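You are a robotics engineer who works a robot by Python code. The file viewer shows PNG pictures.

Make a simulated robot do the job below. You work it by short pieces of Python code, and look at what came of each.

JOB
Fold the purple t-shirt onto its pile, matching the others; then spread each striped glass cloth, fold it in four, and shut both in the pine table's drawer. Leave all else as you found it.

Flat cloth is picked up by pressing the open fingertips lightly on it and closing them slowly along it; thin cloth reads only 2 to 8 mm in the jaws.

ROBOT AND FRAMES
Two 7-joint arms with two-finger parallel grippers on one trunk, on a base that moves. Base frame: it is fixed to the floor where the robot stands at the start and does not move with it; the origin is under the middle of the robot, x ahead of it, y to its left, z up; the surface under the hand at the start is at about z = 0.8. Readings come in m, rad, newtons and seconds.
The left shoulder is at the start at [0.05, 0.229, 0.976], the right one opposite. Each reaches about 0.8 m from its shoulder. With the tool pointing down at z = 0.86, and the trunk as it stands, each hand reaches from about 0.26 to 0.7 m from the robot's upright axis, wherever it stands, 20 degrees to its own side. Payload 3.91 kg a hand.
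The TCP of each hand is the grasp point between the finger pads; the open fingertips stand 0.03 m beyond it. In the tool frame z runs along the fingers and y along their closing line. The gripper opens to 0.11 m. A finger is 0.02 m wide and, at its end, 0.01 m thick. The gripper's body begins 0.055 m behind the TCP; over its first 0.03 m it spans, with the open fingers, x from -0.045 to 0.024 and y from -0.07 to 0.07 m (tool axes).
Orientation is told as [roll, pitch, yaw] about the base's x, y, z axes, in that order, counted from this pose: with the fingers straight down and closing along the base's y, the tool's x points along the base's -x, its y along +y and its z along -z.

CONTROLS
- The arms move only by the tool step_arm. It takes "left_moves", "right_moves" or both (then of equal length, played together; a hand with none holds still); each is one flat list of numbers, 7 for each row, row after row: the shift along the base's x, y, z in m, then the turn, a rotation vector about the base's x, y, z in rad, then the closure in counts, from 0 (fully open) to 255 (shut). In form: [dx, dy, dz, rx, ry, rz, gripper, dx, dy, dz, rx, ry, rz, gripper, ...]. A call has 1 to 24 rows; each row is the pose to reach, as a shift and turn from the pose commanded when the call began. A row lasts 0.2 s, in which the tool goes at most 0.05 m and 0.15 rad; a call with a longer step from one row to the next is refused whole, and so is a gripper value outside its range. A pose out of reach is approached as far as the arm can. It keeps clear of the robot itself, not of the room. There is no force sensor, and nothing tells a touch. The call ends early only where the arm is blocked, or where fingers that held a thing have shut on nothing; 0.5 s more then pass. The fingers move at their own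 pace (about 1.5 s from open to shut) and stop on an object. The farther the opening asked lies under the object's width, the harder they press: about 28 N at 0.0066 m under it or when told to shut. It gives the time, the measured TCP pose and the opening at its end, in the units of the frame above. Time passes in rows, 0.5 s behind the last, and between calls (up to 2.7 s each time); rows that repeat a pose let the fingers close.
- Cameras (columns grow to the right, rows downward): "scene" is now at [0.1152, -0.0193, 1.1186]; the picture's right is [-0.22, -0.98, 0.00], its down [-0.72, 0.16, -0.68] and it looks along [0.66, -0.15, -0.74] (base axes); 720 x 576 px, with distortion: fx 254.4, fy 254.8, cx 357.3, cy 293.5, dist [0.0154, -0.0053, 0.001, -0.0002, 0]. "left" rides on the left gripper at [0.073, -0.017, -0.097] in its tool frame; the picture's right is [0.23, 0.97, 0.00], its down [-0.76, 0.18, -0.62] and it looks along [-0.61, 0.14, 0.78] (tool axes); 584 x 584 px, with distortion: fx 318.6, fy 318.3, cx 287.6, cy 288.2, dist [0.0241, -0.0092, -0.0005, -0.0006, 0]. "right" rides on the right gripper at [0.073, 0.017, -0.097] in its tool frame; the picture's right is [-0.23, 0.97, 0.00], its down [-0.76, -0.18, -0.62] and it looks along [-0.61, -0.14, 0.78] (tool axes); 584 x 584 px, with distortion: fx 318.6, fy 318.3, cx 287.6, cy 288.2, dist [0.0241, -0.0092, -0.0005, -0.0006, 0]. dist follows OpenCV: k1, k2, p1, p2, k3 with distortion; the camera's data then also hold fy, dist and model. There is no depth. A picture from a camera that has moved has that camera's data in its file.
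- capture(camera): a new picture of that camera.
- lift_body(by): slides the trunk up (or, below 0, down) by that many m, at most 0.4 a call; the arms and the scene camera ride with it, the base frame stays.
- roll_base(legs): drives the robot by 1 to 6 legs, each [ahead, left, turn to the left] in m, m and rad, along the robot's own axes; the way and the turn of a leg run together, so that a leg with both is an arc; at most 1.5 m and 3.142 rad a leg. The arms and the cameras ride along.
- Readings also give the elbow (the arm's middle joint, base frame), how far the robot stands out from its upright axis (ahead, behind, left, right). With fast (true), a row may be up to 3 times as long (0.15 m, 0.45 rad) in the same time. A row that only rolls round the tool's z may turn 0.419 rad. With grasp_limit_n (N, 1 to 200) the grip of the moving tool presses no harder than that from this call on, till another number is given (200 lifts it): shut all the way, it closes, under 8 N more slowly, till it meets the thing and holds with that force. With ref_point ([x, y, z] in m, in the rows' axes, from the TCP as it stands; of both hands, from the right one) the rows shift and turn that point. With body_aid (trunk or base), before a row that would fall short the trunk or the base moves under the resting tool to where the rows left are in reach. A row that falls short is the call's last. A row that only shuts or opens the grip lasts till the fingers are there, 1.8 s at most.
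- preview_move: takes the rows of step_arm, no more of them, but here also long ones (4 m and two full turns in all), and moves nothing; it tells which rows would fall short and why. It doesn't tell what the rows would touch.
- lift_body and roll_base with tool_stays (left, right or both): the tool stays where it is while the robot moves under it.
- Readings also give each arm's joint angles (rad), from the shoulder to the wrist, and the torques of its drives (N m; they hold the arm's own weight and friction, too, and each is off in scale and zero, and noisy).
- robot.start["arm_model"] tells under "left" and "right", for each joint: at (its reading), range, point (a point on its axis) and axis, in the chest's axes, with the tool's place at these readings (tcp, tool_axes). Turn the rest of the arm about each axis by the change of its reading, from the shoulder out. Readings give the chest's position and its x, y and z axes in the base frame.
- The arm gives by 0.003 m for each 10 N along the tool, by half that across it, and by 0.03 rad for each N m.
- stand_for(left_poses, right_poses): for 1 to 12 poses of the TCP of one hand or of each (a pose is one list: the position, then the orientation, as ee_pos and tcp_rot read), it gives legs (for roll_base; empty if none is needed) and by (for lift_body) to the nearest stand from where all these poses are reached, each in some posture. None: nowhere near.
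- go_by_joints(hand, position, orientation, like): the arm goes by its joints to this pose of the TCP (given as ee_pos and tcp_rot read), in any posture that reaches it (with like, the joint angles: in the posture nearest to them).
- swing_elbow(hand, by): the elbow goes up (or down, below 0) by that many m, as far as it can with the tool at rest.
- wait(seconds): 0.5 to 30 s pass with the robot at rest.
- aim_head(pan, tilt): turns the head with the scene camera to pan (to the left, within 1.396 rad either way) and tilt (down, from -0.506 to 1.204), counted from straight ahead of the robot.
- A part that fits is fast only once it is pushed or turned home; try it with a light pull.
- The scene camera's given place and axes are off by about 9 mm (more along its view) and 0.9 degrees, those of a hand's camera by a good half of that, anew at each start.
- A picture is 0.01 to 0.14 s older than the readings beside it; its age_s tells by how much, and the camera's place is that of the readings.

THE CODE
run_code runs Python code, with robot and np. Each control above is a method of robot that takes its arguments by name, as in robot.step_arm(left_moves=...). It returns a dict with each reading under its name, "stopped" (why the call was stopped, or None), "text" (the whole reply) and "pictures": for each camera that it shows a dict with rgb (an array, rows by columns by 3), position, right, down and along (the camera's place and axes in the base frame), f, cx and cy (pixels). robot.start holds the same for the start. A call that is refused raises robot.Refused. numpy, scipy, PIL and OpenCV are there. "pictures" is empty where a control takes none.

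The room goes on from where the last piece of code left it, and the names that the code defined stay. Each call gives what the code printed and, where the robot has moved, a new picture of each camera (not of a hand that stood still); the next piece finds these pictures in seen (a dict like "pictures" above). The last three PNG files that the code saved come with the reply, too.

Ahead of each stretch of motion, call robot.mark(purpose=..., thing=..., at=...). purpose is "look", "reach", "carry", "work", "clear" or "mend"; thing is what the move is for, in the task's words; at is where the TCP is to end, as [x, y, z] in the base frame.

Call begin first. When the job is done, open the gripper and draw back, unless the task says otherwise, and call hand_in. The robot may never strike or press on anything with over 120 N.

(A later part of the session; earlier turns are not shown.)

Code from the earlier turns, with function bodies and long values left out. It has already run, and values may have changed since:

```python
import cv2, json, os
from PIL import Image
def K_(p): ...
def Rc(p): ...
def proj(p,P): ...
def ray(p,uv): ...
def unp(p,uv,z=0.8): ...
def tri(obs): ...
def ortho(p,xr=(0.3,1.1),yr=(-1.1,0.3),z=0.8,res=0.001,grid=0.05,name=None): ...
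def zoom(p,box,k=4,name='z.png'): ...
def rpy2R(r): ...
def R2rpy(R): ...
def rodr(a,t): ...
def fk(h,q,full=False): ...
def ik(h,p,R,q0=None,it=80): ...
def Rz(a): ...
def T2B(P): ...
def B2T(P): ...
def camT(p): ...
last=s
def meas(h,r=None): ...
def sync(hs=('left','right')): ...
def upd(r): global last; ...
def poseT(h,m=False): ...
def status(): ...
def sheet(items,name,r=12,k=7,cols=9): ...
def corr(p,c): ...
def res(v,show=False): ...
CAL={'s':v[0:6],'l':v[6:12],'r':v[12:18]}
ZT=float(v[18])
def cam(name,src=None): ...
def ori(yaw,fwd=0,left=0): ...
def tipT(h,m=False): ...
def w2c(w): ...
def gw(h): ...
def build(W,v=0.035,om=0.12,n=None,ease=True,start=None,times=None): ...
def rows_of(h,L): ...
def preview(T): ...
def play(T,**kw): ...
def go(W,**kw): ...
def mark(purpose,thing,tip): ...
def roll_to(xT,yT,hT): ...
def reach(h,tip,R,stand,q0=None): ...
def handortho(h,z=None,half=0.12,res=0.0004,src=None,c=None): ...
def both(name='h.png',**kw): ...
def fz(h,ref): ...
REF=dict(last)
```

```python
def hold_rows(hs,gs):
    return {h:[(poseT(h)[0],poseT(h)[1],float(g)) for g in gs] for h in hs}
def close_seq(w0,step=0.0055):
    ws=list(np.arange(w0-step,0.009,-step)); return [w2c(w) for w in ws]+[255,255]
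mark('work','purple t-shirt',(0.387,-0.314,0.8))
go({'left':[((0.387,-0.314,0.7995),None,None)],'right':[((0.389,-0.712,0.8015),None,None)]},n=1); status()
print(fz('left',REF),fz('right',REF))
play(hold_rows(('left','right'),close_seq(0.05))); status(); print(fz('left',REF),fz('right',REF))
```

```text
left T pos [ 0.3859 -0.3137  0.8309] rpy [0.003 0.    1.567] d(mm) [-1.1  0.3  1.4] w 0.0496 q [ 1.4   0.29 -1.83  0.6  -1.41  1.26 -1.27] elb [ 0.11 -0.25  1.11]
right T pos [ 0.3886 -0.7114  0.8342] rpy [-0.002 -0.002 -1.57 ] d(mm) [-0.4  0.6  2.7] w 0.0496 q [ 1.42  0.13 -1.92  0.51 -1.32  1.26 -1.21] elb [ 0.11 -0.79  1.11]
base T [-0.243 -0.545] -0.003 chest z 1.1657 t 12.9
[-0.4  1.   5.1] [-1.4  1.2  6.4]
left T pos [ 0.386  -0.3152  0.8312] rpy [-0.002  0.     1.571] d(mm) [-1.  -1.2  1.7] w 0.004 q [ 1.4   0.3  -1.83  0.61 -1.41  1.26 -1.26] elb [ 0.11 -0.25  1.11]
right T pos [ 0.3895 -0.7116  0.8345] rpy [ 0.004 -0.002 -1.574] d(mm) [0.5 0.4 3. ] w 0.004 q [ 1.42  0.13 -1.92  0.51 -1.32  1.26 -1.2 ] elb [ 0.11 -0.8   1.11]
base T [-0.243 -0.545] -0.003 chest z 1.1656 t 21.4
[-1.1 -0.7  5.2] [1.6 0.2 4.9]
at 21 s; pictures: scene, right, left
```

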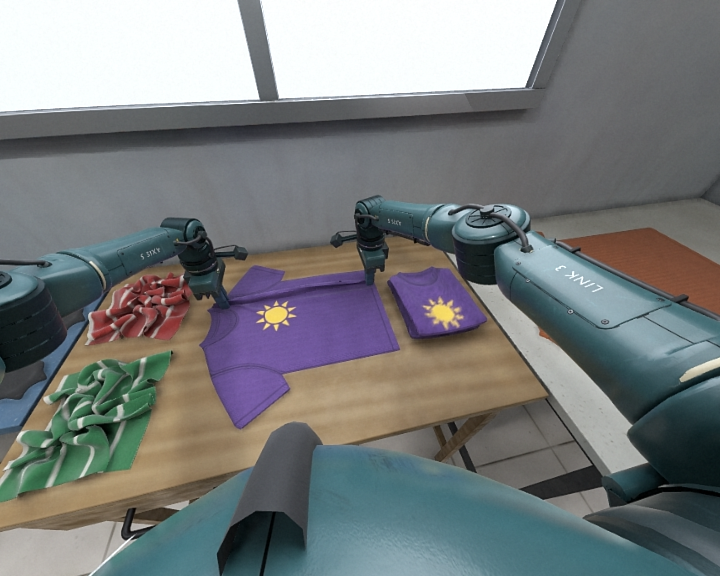

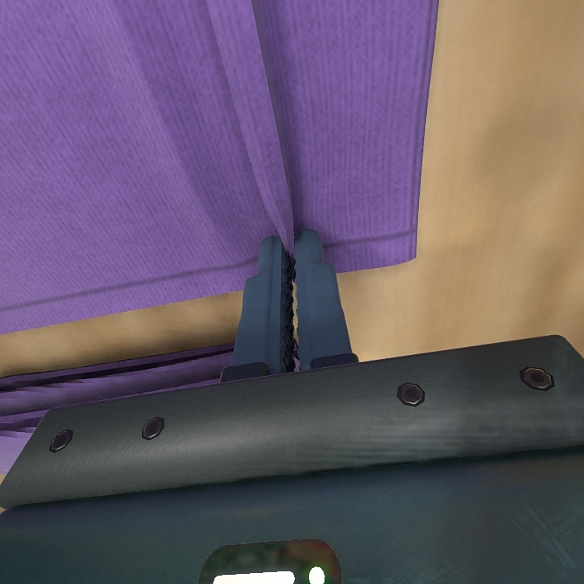

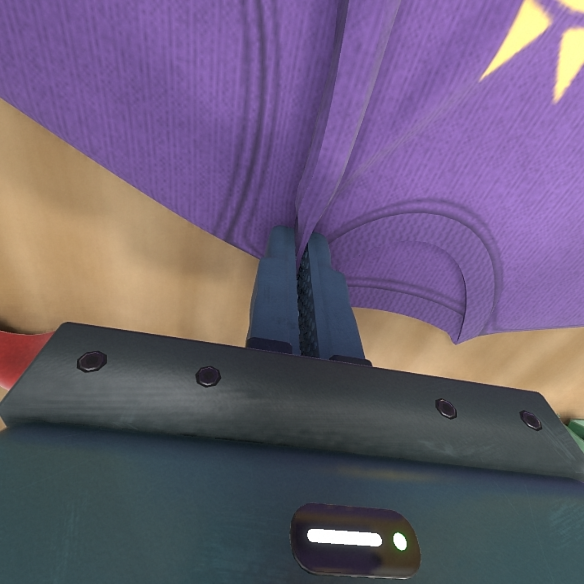

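```python
mark('work','purple t-shirt',(0.40,-0.312,0.97))
W={'left':[((0.387,-0.313,0.84),ori(90,3),None),((0.40,-0.312,0.97),ori(90,16),None)],
   'right':[((0.389,-0.713,0.84),ori(-90,3),None),((0.40,-0.714,0.97),ori(-90,16),None)]}
T=build(W,v=0.025); preview(T); play(T); status()
```

```text
preview 9 every row is in reach
left T pos [ 0.3908 -0.3127  0.9986] rpy [-0.276  0.002  1.57 ] d(mm) [-0.9 -0.7 -0.2] w 0.004 q [ 1.73  0.58 -1.81  1.18 -1.55  1.25 -0.96] elb [ 0.08 -0.16  1.2 ]
right T pos [ 0.3919 -0.7136  0.999 ] rpy [ 0.276  0.005 -1.572] d(mm) [0.1 0.4 0.2] w 0.004 q [ 1.8   0.41 -1.95  1.14 -1.44  1.19 -0.86] elb [ 0.09 -0.88  1.23]
base T [-0.243 -0.545] -0.003 chest z 1.1667 t 23.8
at 24 s; pictures: scene, right, left
```

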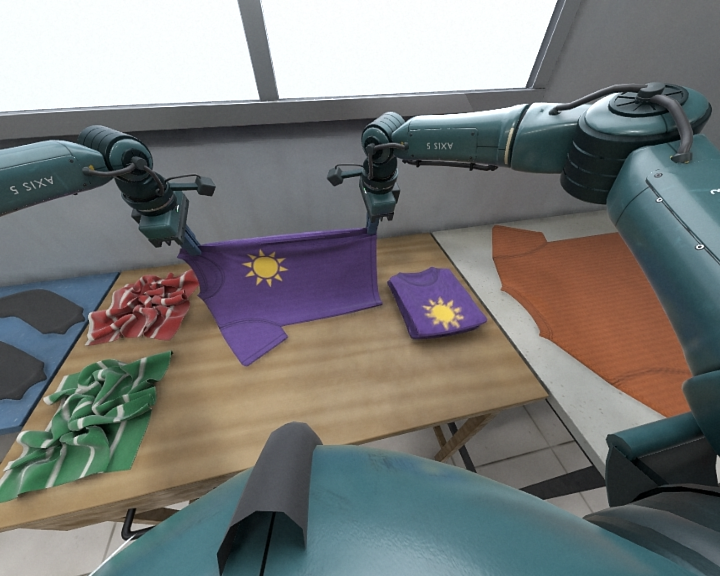

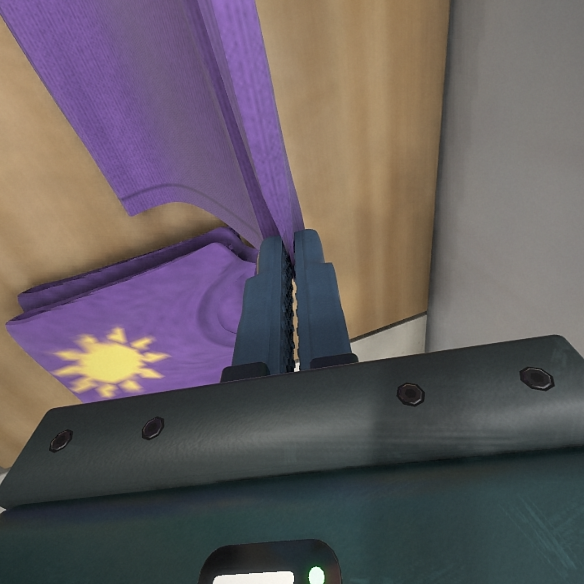

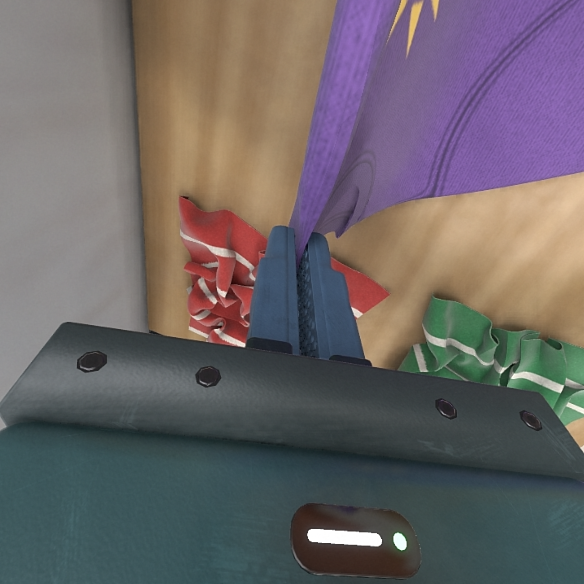

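```python
def pair(pts,yl=-0.312,yr=-0.714):
    return {'left':[((x,yl,z),ori(90,f),None) for x,z,f in pts],'right':[((x,yr,z),ori(-90,f),None) for x,z,f in pts]}
mark('work','purple t-shirt',(0.30,-0.312,0.99))
T=build(pair([(0.435,1.07,26),(0.47,1.135,33),(0.44,1.125,33),(0.37,1.065,31),(0.29,0.995,29)]),v=0.024); preview(T); play(T); status()
```

```text
preview 19 every row is in reach
left T pos [ 0.2745 -0.3126  1.0208] rpy [-0.504  0.003  1.571] d(mm) [-0.9 -0.6 -0.4] w 0.004 q [ 1.88  0.95 -1.89  1.96 -1.87  1.18 -0.48] elb [-0.   -0.08  1.22]
right T pos [ 0.2751 -0.7143  1.021 ] rpy [ 0.504  0.    -1.571] d(mm) [-0.3 -0.3 -0.2] w 0.004 q [ 2.04  0.7  -2.08  1.93 -1.81  1.09 -0.28] elb [ 0.03 -0.96  1.27]
base T [-0.243 -0.545] -0.003 chest z 1.1671 t 28.0
at 28 s; pictures: scene, right, left
```

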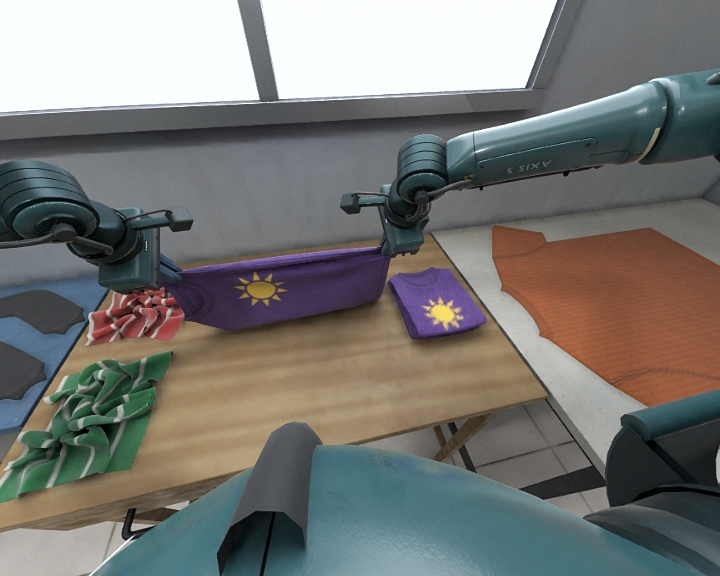

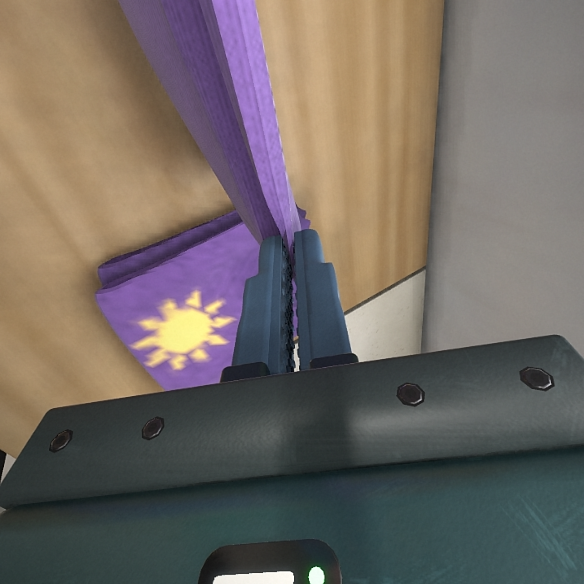

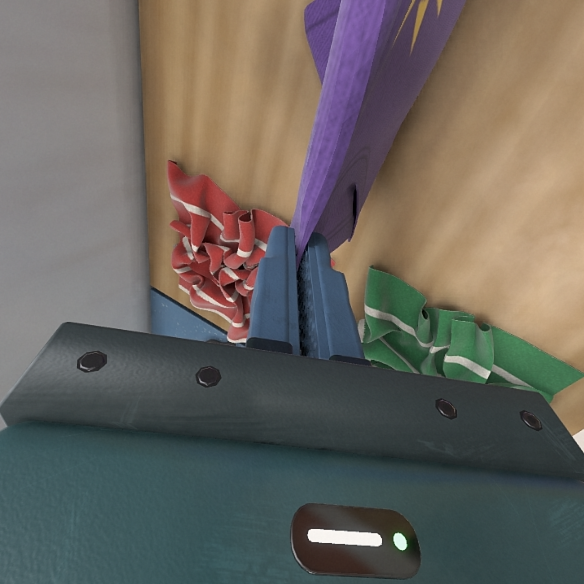

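```python
mark('work','purple t-shirt',(0.12,-0.312,0.812))
T=build(pair([(0.21,0.925,29),(0.145,0.855,29),(0.118,0.812,29)]),v=0.022); preview(T); play(T); status()
ortho(cam('scene'),xr=(-0.05,0.6),yr=(-1.0,-0.1),z=ZT+.005,res=.0007,name='o.png')
```

```text
preview 13 every row is in reach
left T pos [ 0.1029 -0.313   0.8379] rpy [-0.506  0.004  1.569] d(mm) [-0.6 -1.  -0.3] w 0.004 q [ 1.43  1.12 -2.16  2.4  -2.74  1.15  0.1 ] elb [-0.04 -0.05  1.13]
right T pos [ 0.1029 -0.7136  0.8391] rpy [ 0.509  0.002 -1.574] d(mm) [-0.5  0.4  0.9] w 0.004 q [ 1.51  0.78 -2.23  2.38 -2.68  1.28  0.36] elb [ 0.04 -0.98  1.14]
base T [-0.243 -0.545] -0.003 chest z 1.1664 t 31.1
at 31 s; pictures: scene, right, left, o.png
```

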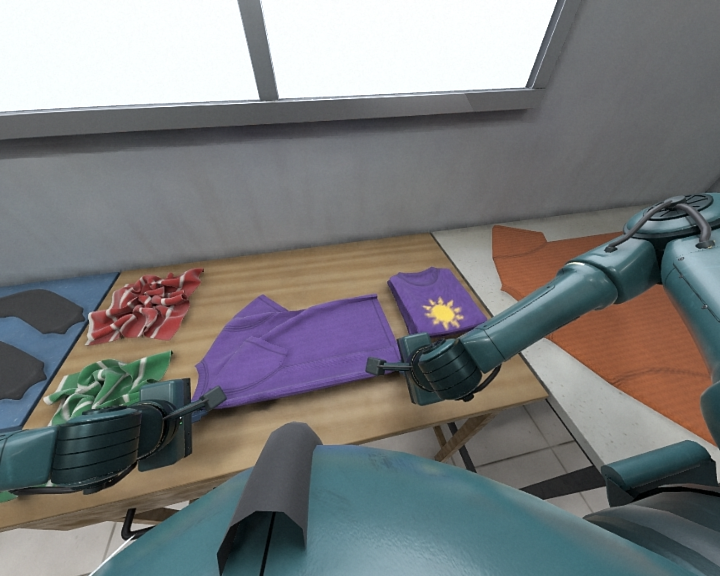

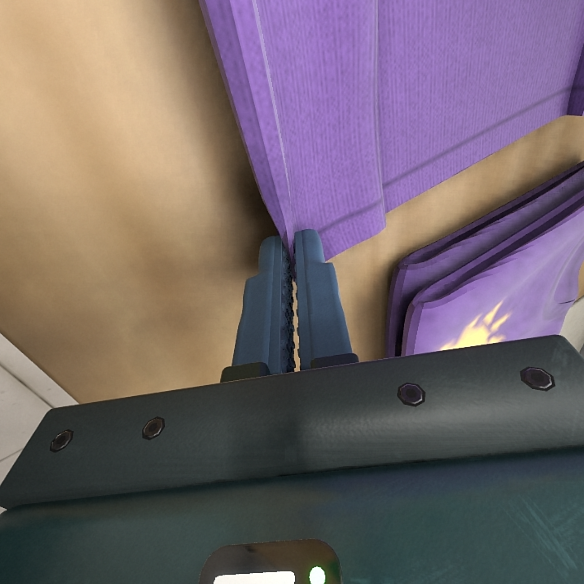

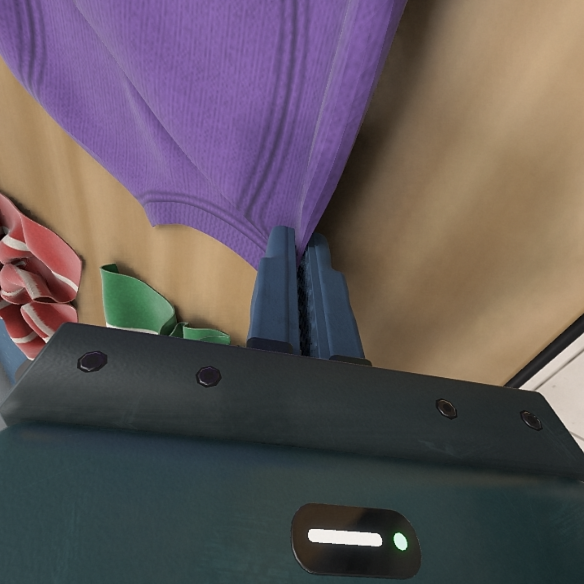

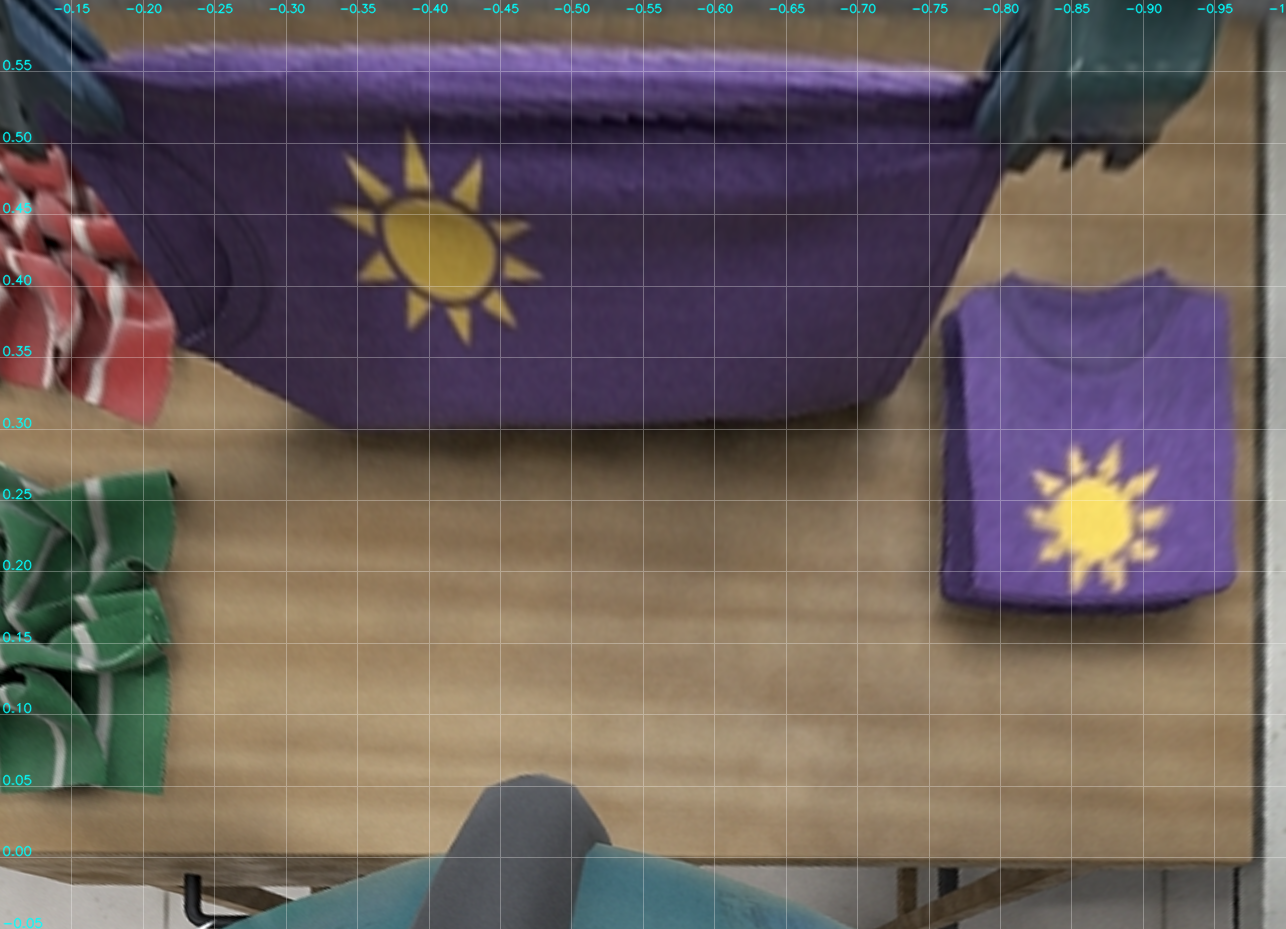

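```python
NOW={}
def fresh(names=('scene','left','right')):
    for n in names: NOW[n]=robot.capture(camera=n)['pictures'][n]
    return NOW
def cam(name,src=None):
    return camT(corr((src or NOW)[name],CAL[name[0]]))
fresh()
ortho(cam('scene'),xr=(-0.05,0.6),yr=(-1.0,-0.1),z=ZT+.005,res=.0007,name='o.png'); both()
```

```text
at 31 s; pictures: o.png, h.png
```

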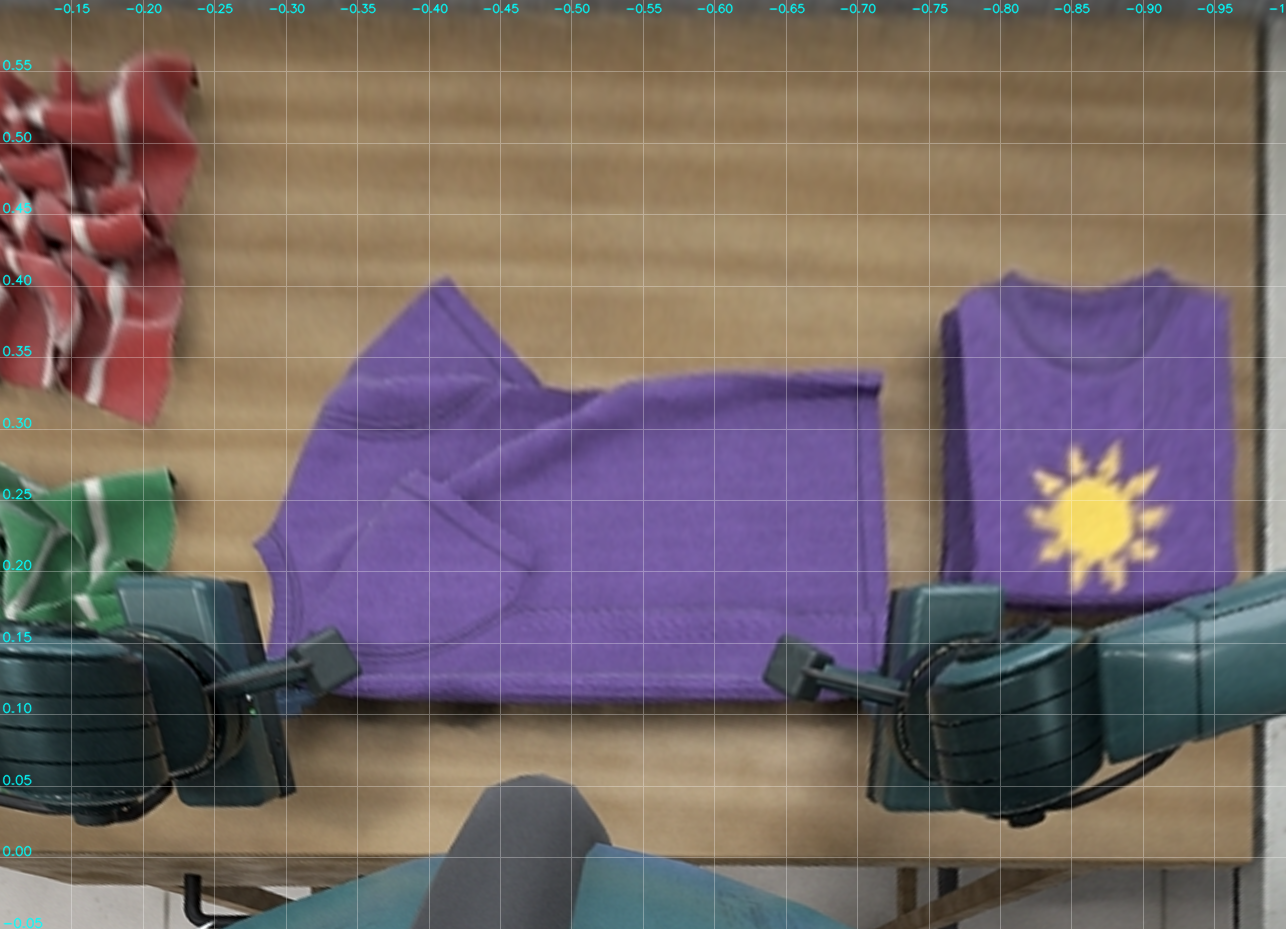

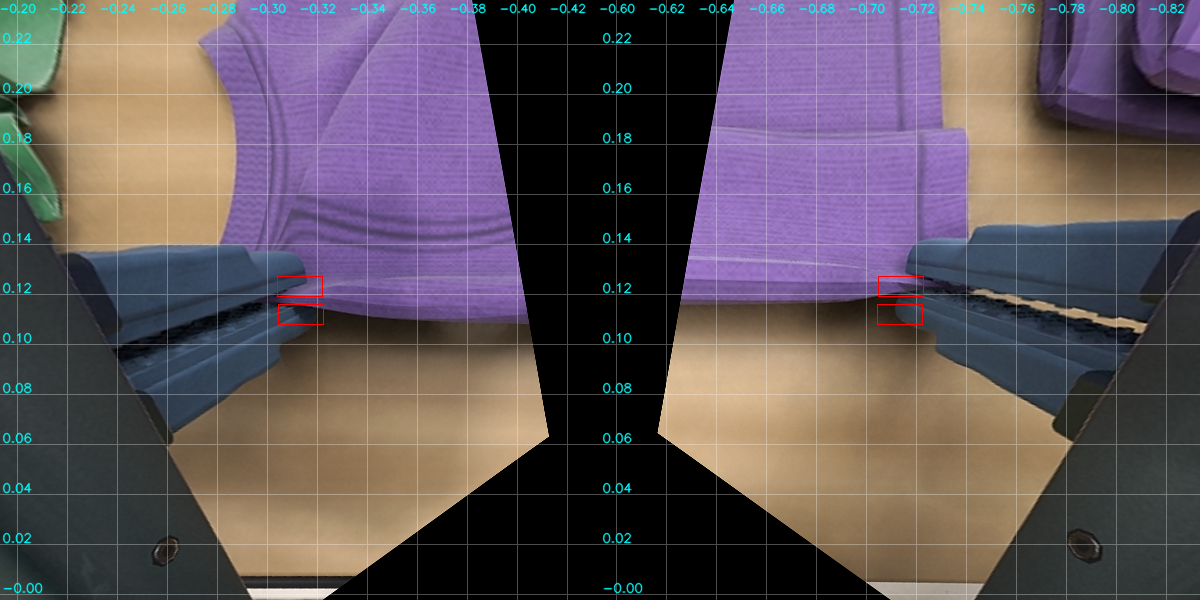

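```python
mark('clear','purple t-shirt',(0.10,-0.312,0.85))
W={'left':[((0.117,-0.312,0.815),None,0.024),((0.103,-0.312,0.84),ori(90,24),0.03),((0.14,-0.325,0.875),ori(90,14),0.035),((0.30,-0.39,0.87),ori(90,2),0.04),((0.365,-0.405,0.835),ori(90),0.04)],
   'right':[((0.117,-0.714,0.815),None,0.024),((0.103,-0.714,0.84),ori(-90,24),0.03),((0.14,-0.71,0.875),ori(-90,14),0.035),((0.27,-0.705,0.87),ori(-90,2),0.04),((0.32,-0.703,0.835),ori(-90),0.04)]}
T=build(W,v=0.035,times=[3.5,2,0,0,0]); preview(T)
n0=7
play({h:L[:n0] for h,L in T.items()}) if False else None
mark('reach','purple t-shirt',(0.365,-0.405,0.835))
play(T); status(); fresh()
ortho(cam('scene'),xr=(-0.05,0.6),yr=(-1.0,-0.1),z=ZT+.005,res=.0007,name='o.png'); both(z=ZT+.006)
```

```text
preview 16 every row is in reach
left T pos [ 0.3647 -0.4059  0.8659] rpy [0.    0.    1.571] d(mm) [-0.3 -0.9  0.9] w 0.0388 q [ 1.47  0.25 -1.82  0.85 -1.46  1.3  -0.97] elb [ 0.11 -0.26  1.13]
right T pos [ 0.3193 -0.7033  0.8651] rpy [ 0.004  0.    -1.568] d(mm) [-0.7 -0.3  0.1] w 0.0388 q [ 1.55  0.42 -1.93  1.2  -1.45  1.22 -0.82] elb [ 0.1  -0.88  1.16]
base T [-0.243 -0.545] -0.003 chest z 1.168 t 41.1
at 41 s; pictures: scene, right, left, o.png, h.png
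```

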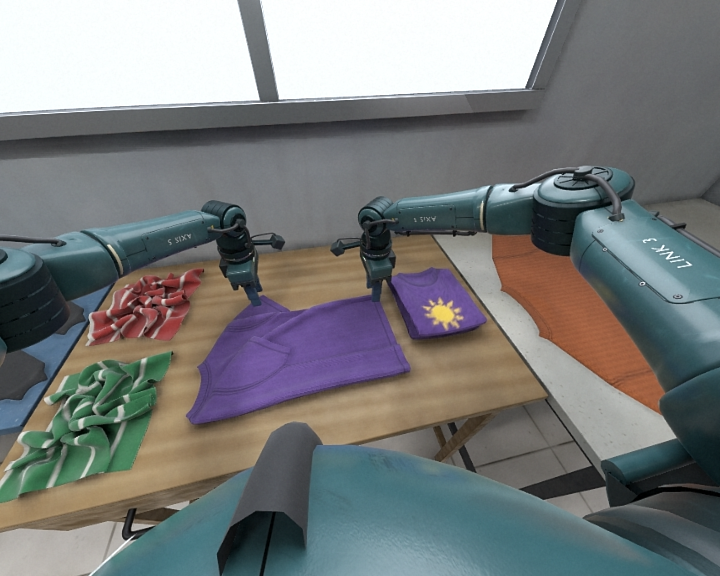

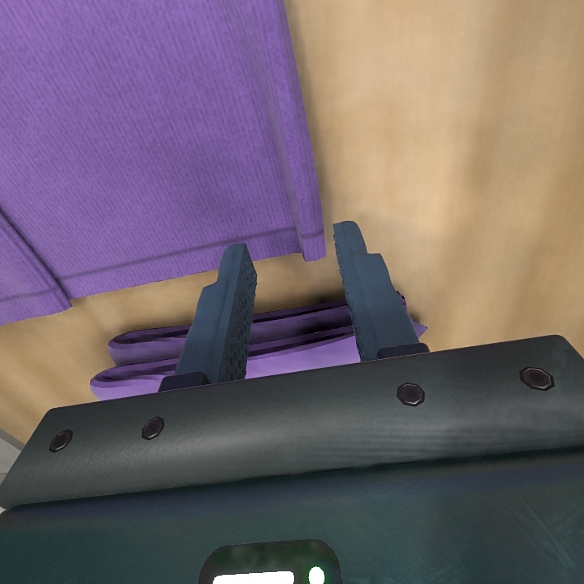

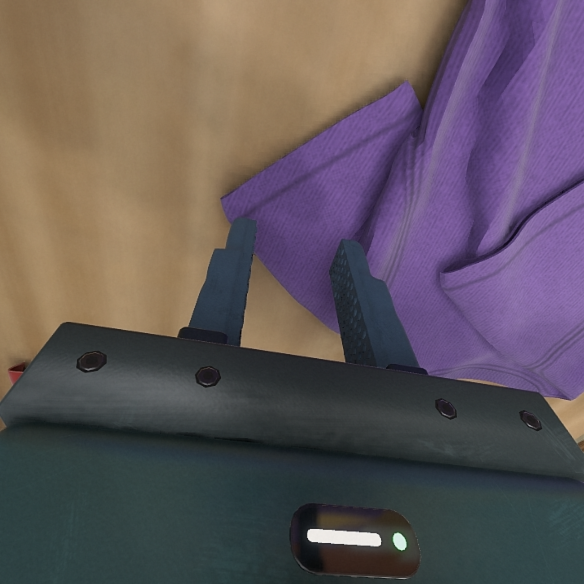

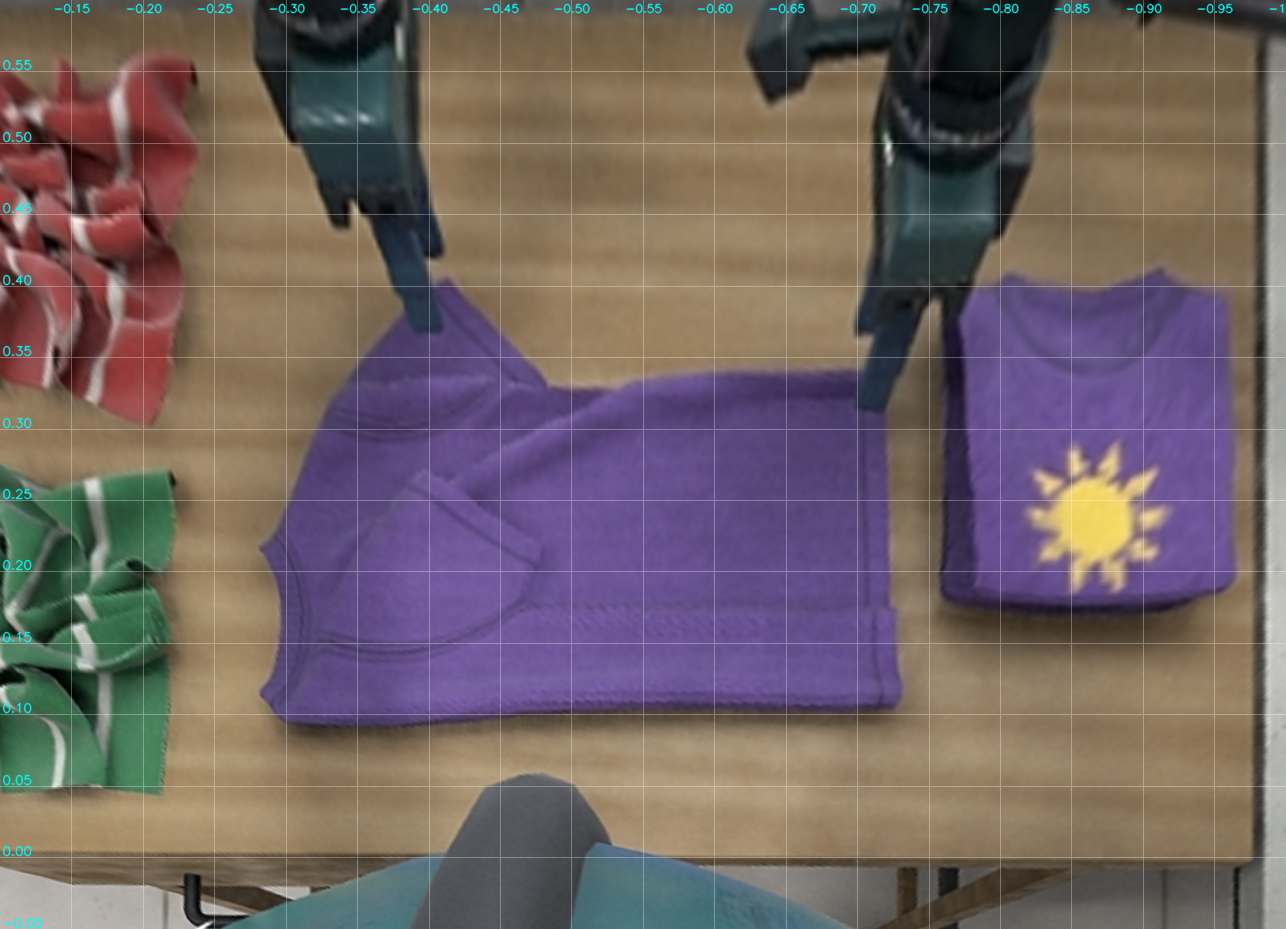

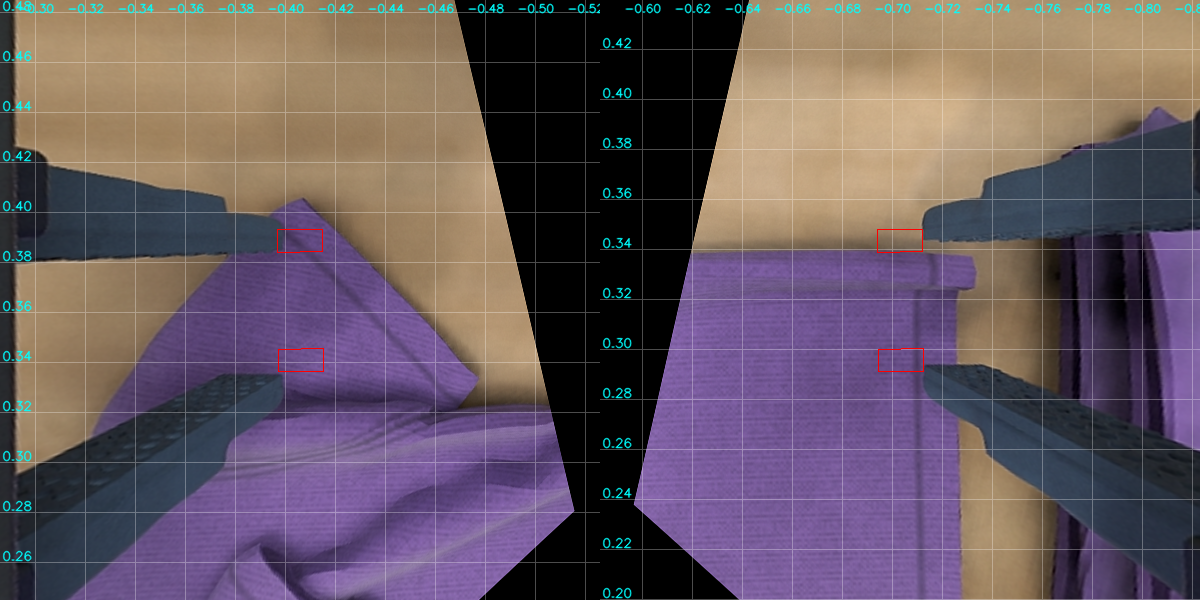

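```python
def pinch(hs,step=0.005,dz=-0.0001):
    w0=max(gw(h) for h in hs); n=max(1,int(np.ceil((w0-0.013)/step))); T={}
    for h in hs:
        p,R=poseT(h); ws=list(np.linspace(gw(h),0.013,n+1)[1:])
        T[h]=[(p+[0,0,dz*(i+1)],R,w2c(w)) for i,w in enumerate(ws)]
        T[h]+=[(T[h][-1][0],R,255.)]
    return play(T)
REF=dict(last)
go({'left':[((0.371,-0.405,0.815),None,0.036),((0.371,-0.405,0.8),None,0.036)],'right':[((0.329,-0.708,0.815),None,0.032),((0.329,-0.708,0.8025),None,0.032)]},v=0.012); status()
print(fz('left',REF),fz('right',REF))
mark('work','purple t-shirt',(0.385,-0.388,0.835))
pinch(('left','right')); status()
```

```text
left T pos [ 0.3702 -0.4052  0.8313] rpy [ 0.    -0.002  1.571] d(mm) [-0.8 -0.2  1.3] w 0.0356 q [ 1.4   0.19 -1.82  0.71 -1.47  1.26 -1.04] elb [ 0.11 -0.28  1.11]
right T pos [ 0.3287 -0.7083  0.8349] rpy [ 0.004  0.    -1.568] d(mm) [-0.3 -0.3  2.4] w 0.0324 q [ 1.48  0.38 -1.93  1.09 -1.46  1.18 -0.87] elb [ 0.1  -0.87  1.14]
base T [-0.243 -0.545] -0.003 chest z 1.1681 t 42.3
[ 1.2 -0.3  0.5] [-2.6 -1.7  7.4]
left T pos [ 0.3701 -0.4056  0.8312] rpy [ 0.002 -0.002  1.571] d(mm) [-0.9 -0.6  1.7] w 0.0032 q [ 1.4   0.18 -1.82  0.7  -1.47  1.26 -1.04] elb [ 0.11 -0.28  1.11]
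right T pos [ 0.3291 -0.7076  0.8349] rpy [-0.    -0.002 -1.57 ] d(mm) [0.1 0.4 2.9] w 0.0044 q [ 1.48  0.37 -1.93  1.08 -1.45  1.19 -0.88] elb [ 0.1  -0.87  1.13]
base T [-0.243 -0.545] -0.003 chest z 1.168 t 49.5
at 50 s; pictures: scene, right, left
```

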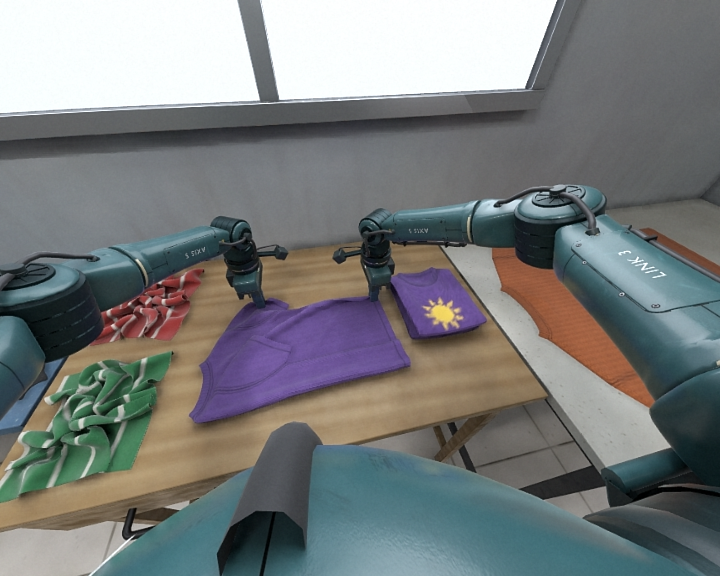

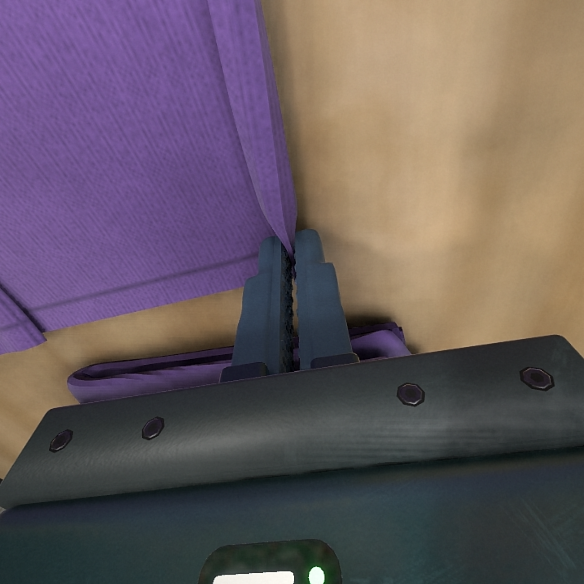

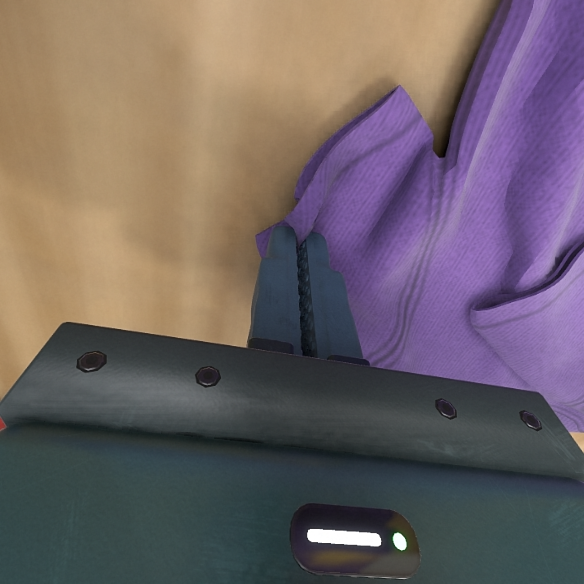

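```python
go({'left':[((0.375,-0.395,0.82),None,None),((0.368,-0.385,0.86),ori(90,0),None)],'right':[((0.328,-0.708,0.815),None,None),((0.323,-0.708,0.835),ori(-90,0),None)]},v=0.018); status(); fresh()
ortho(cam('scene'),xr=(0.0,0.5),yr=(-0.9,-0.2),z=ZT+.006,res=.0005,name='o.png')
```

```text
left T pos [ 0.368  -0.3856  0.8905] rpy [ 0.002 -0.002  1.573] d(mm) [ 0.  -0.6  0.5] w 0.0032 q [ 1.51  0.3  -1.8   0.88 -1.45  1.35 -1.  ] elb [ 0.11 -0.24  1.15]
right T pos [ 0.3226 -0.7079  0.8653] rpy [-0.    -0.002 -1.57 ] d(mm) [-0.4  0.1  0.3] w 0.0024 q [ 1.54  0.42 -1.92  1.17 -1.45  1.23 -0.83] elb [ 0.1  -0.88  1.15]
base T [-0.243 -0.545] -0.003 chest z 1.168 t 51.1
at 51 s; pictures: scene, right, left, o.png
```

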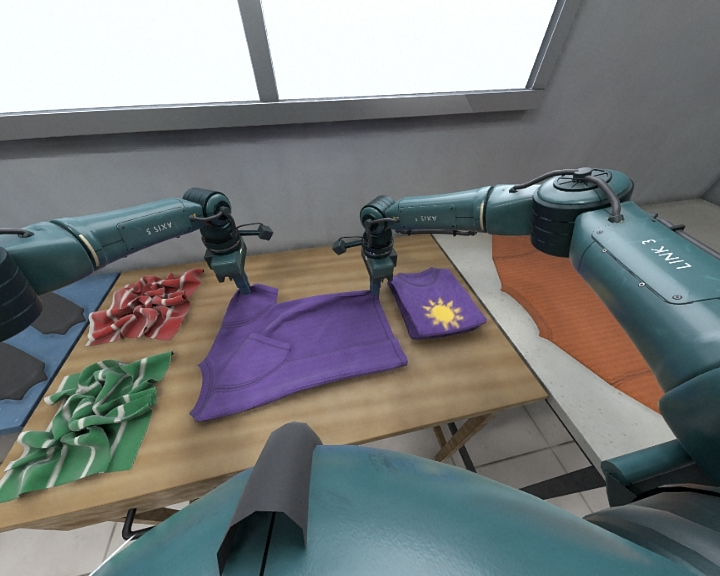

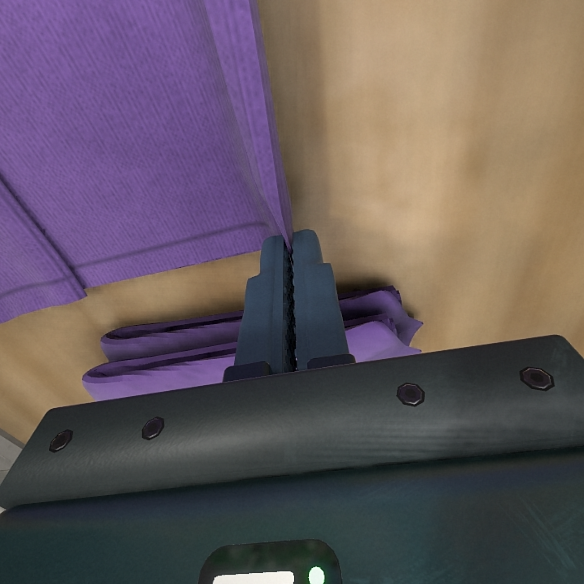

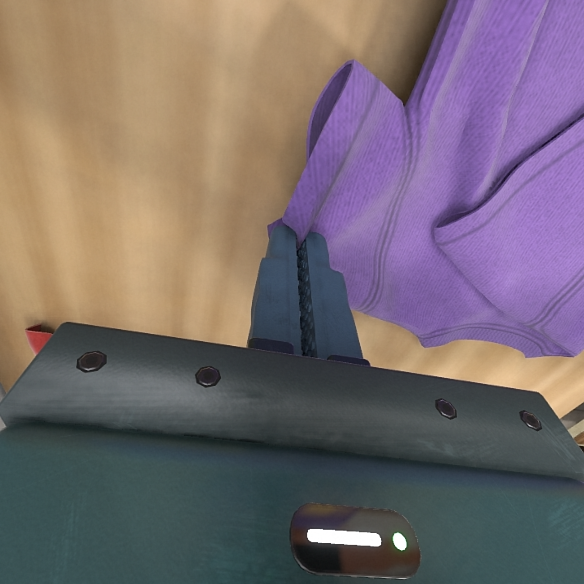

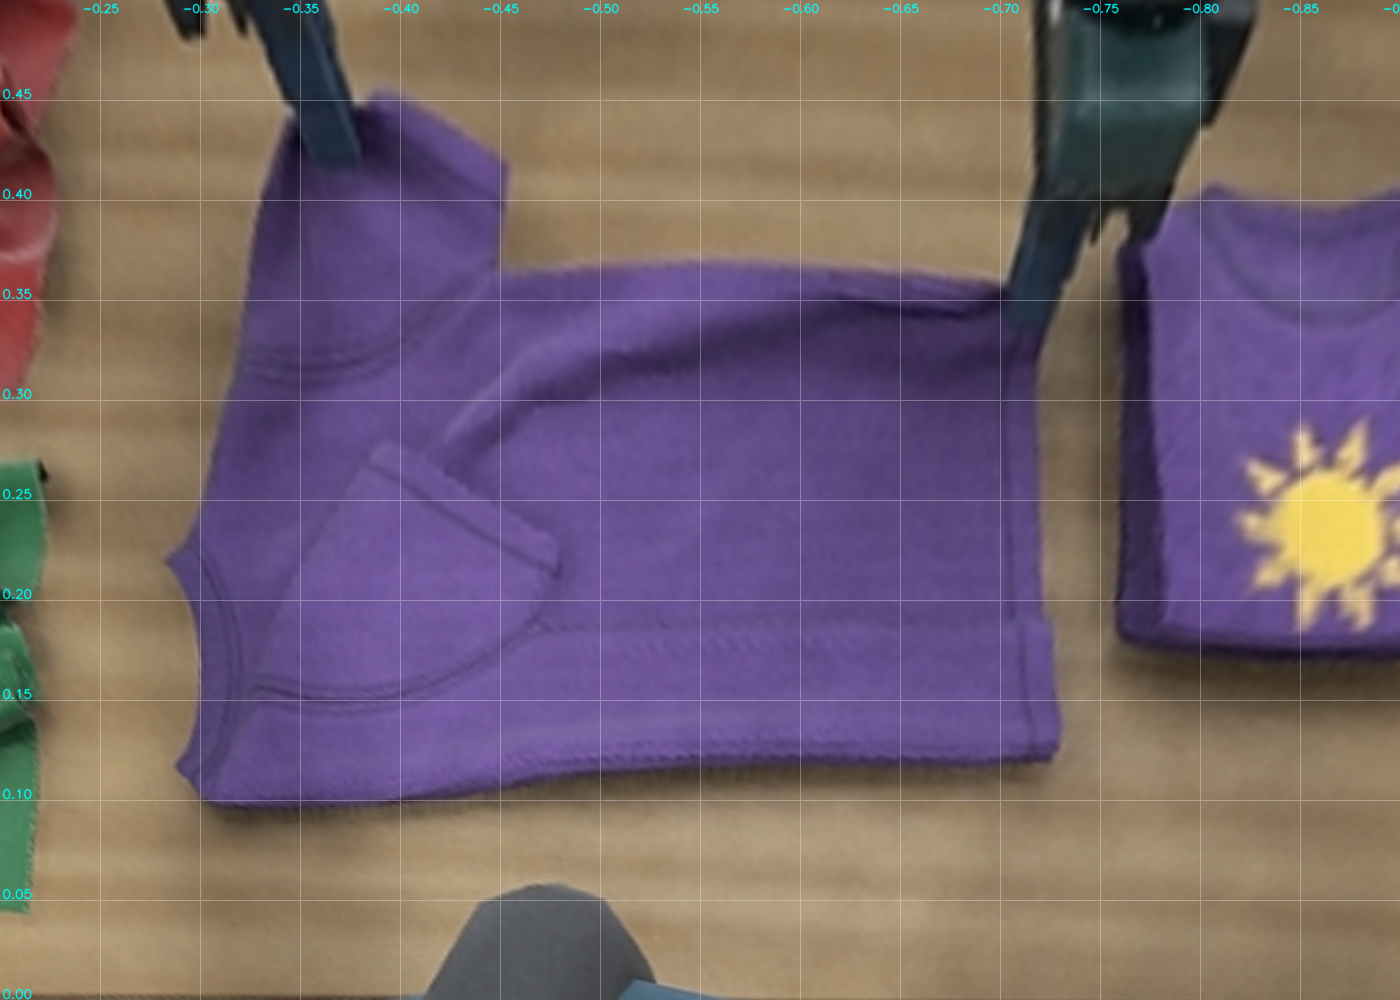

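```python
mark('work','purple t-shirt',(0.174,-0.393,0.822))
L=[(0.332,-0.386,0.895,6),(0.275,-0.388,0.912,14),(0.215,-0.391,0.885,23),(0.182,-0.393,0.845,29),(0.174,-0.393,0.823,31)]
Rr=[(0.313,-0.708,0.84,6),(0.294,-0.709,0.843,14),(0.275,-0.710,0.834,24),(0.264,-0.711,0.822,32),(0.26,-0.711,0.817,35)]
W={'left':[((x,y,z),ori(90,f),None) for x,y,z,f in L],'right':[((x,y,z),ori(-90,f),None) for x,y,z,f in Rr]}
T=build(W,v=0.02); preview(T); play(T); status(); fresh()
ortho(cam('scene'),xr=(0.0,0.5),yr=(-0.9,-0.2),z=ZT+.008,res=.0005,name='o.png'); both(z=ZT+.01)
```

```text
preview 15 every row is in reach
left T pos [ 0.1581 -0.3932  0.8498] rpy [-5.410e-01 -1.000e-03  1.569e+00] d(mm) [-0.4 -0.2  1.1] w 0.0032 q [ 1.49  0.74 -2.09  2.23 -2.58  1.24  0.24] elb [ 0.05 -0.12  1.14]
right T pos [ 0.2422 -0.7113  0.8418] rpy [ 0.606 -0.002 -1.574] d(mm) [-0.5 -0.3  0.2] w 0.0024 q [ 1.55  0.68 -2.13  1.96 -2.54  1.03  0.15] elb [ 0.06 -0.96  1.15]
base T [-0.243 -0.545] -0.003 chest z 1.1676 t 54.6
at 55 s; pictures: scene, right, left, o.png, h.png
```

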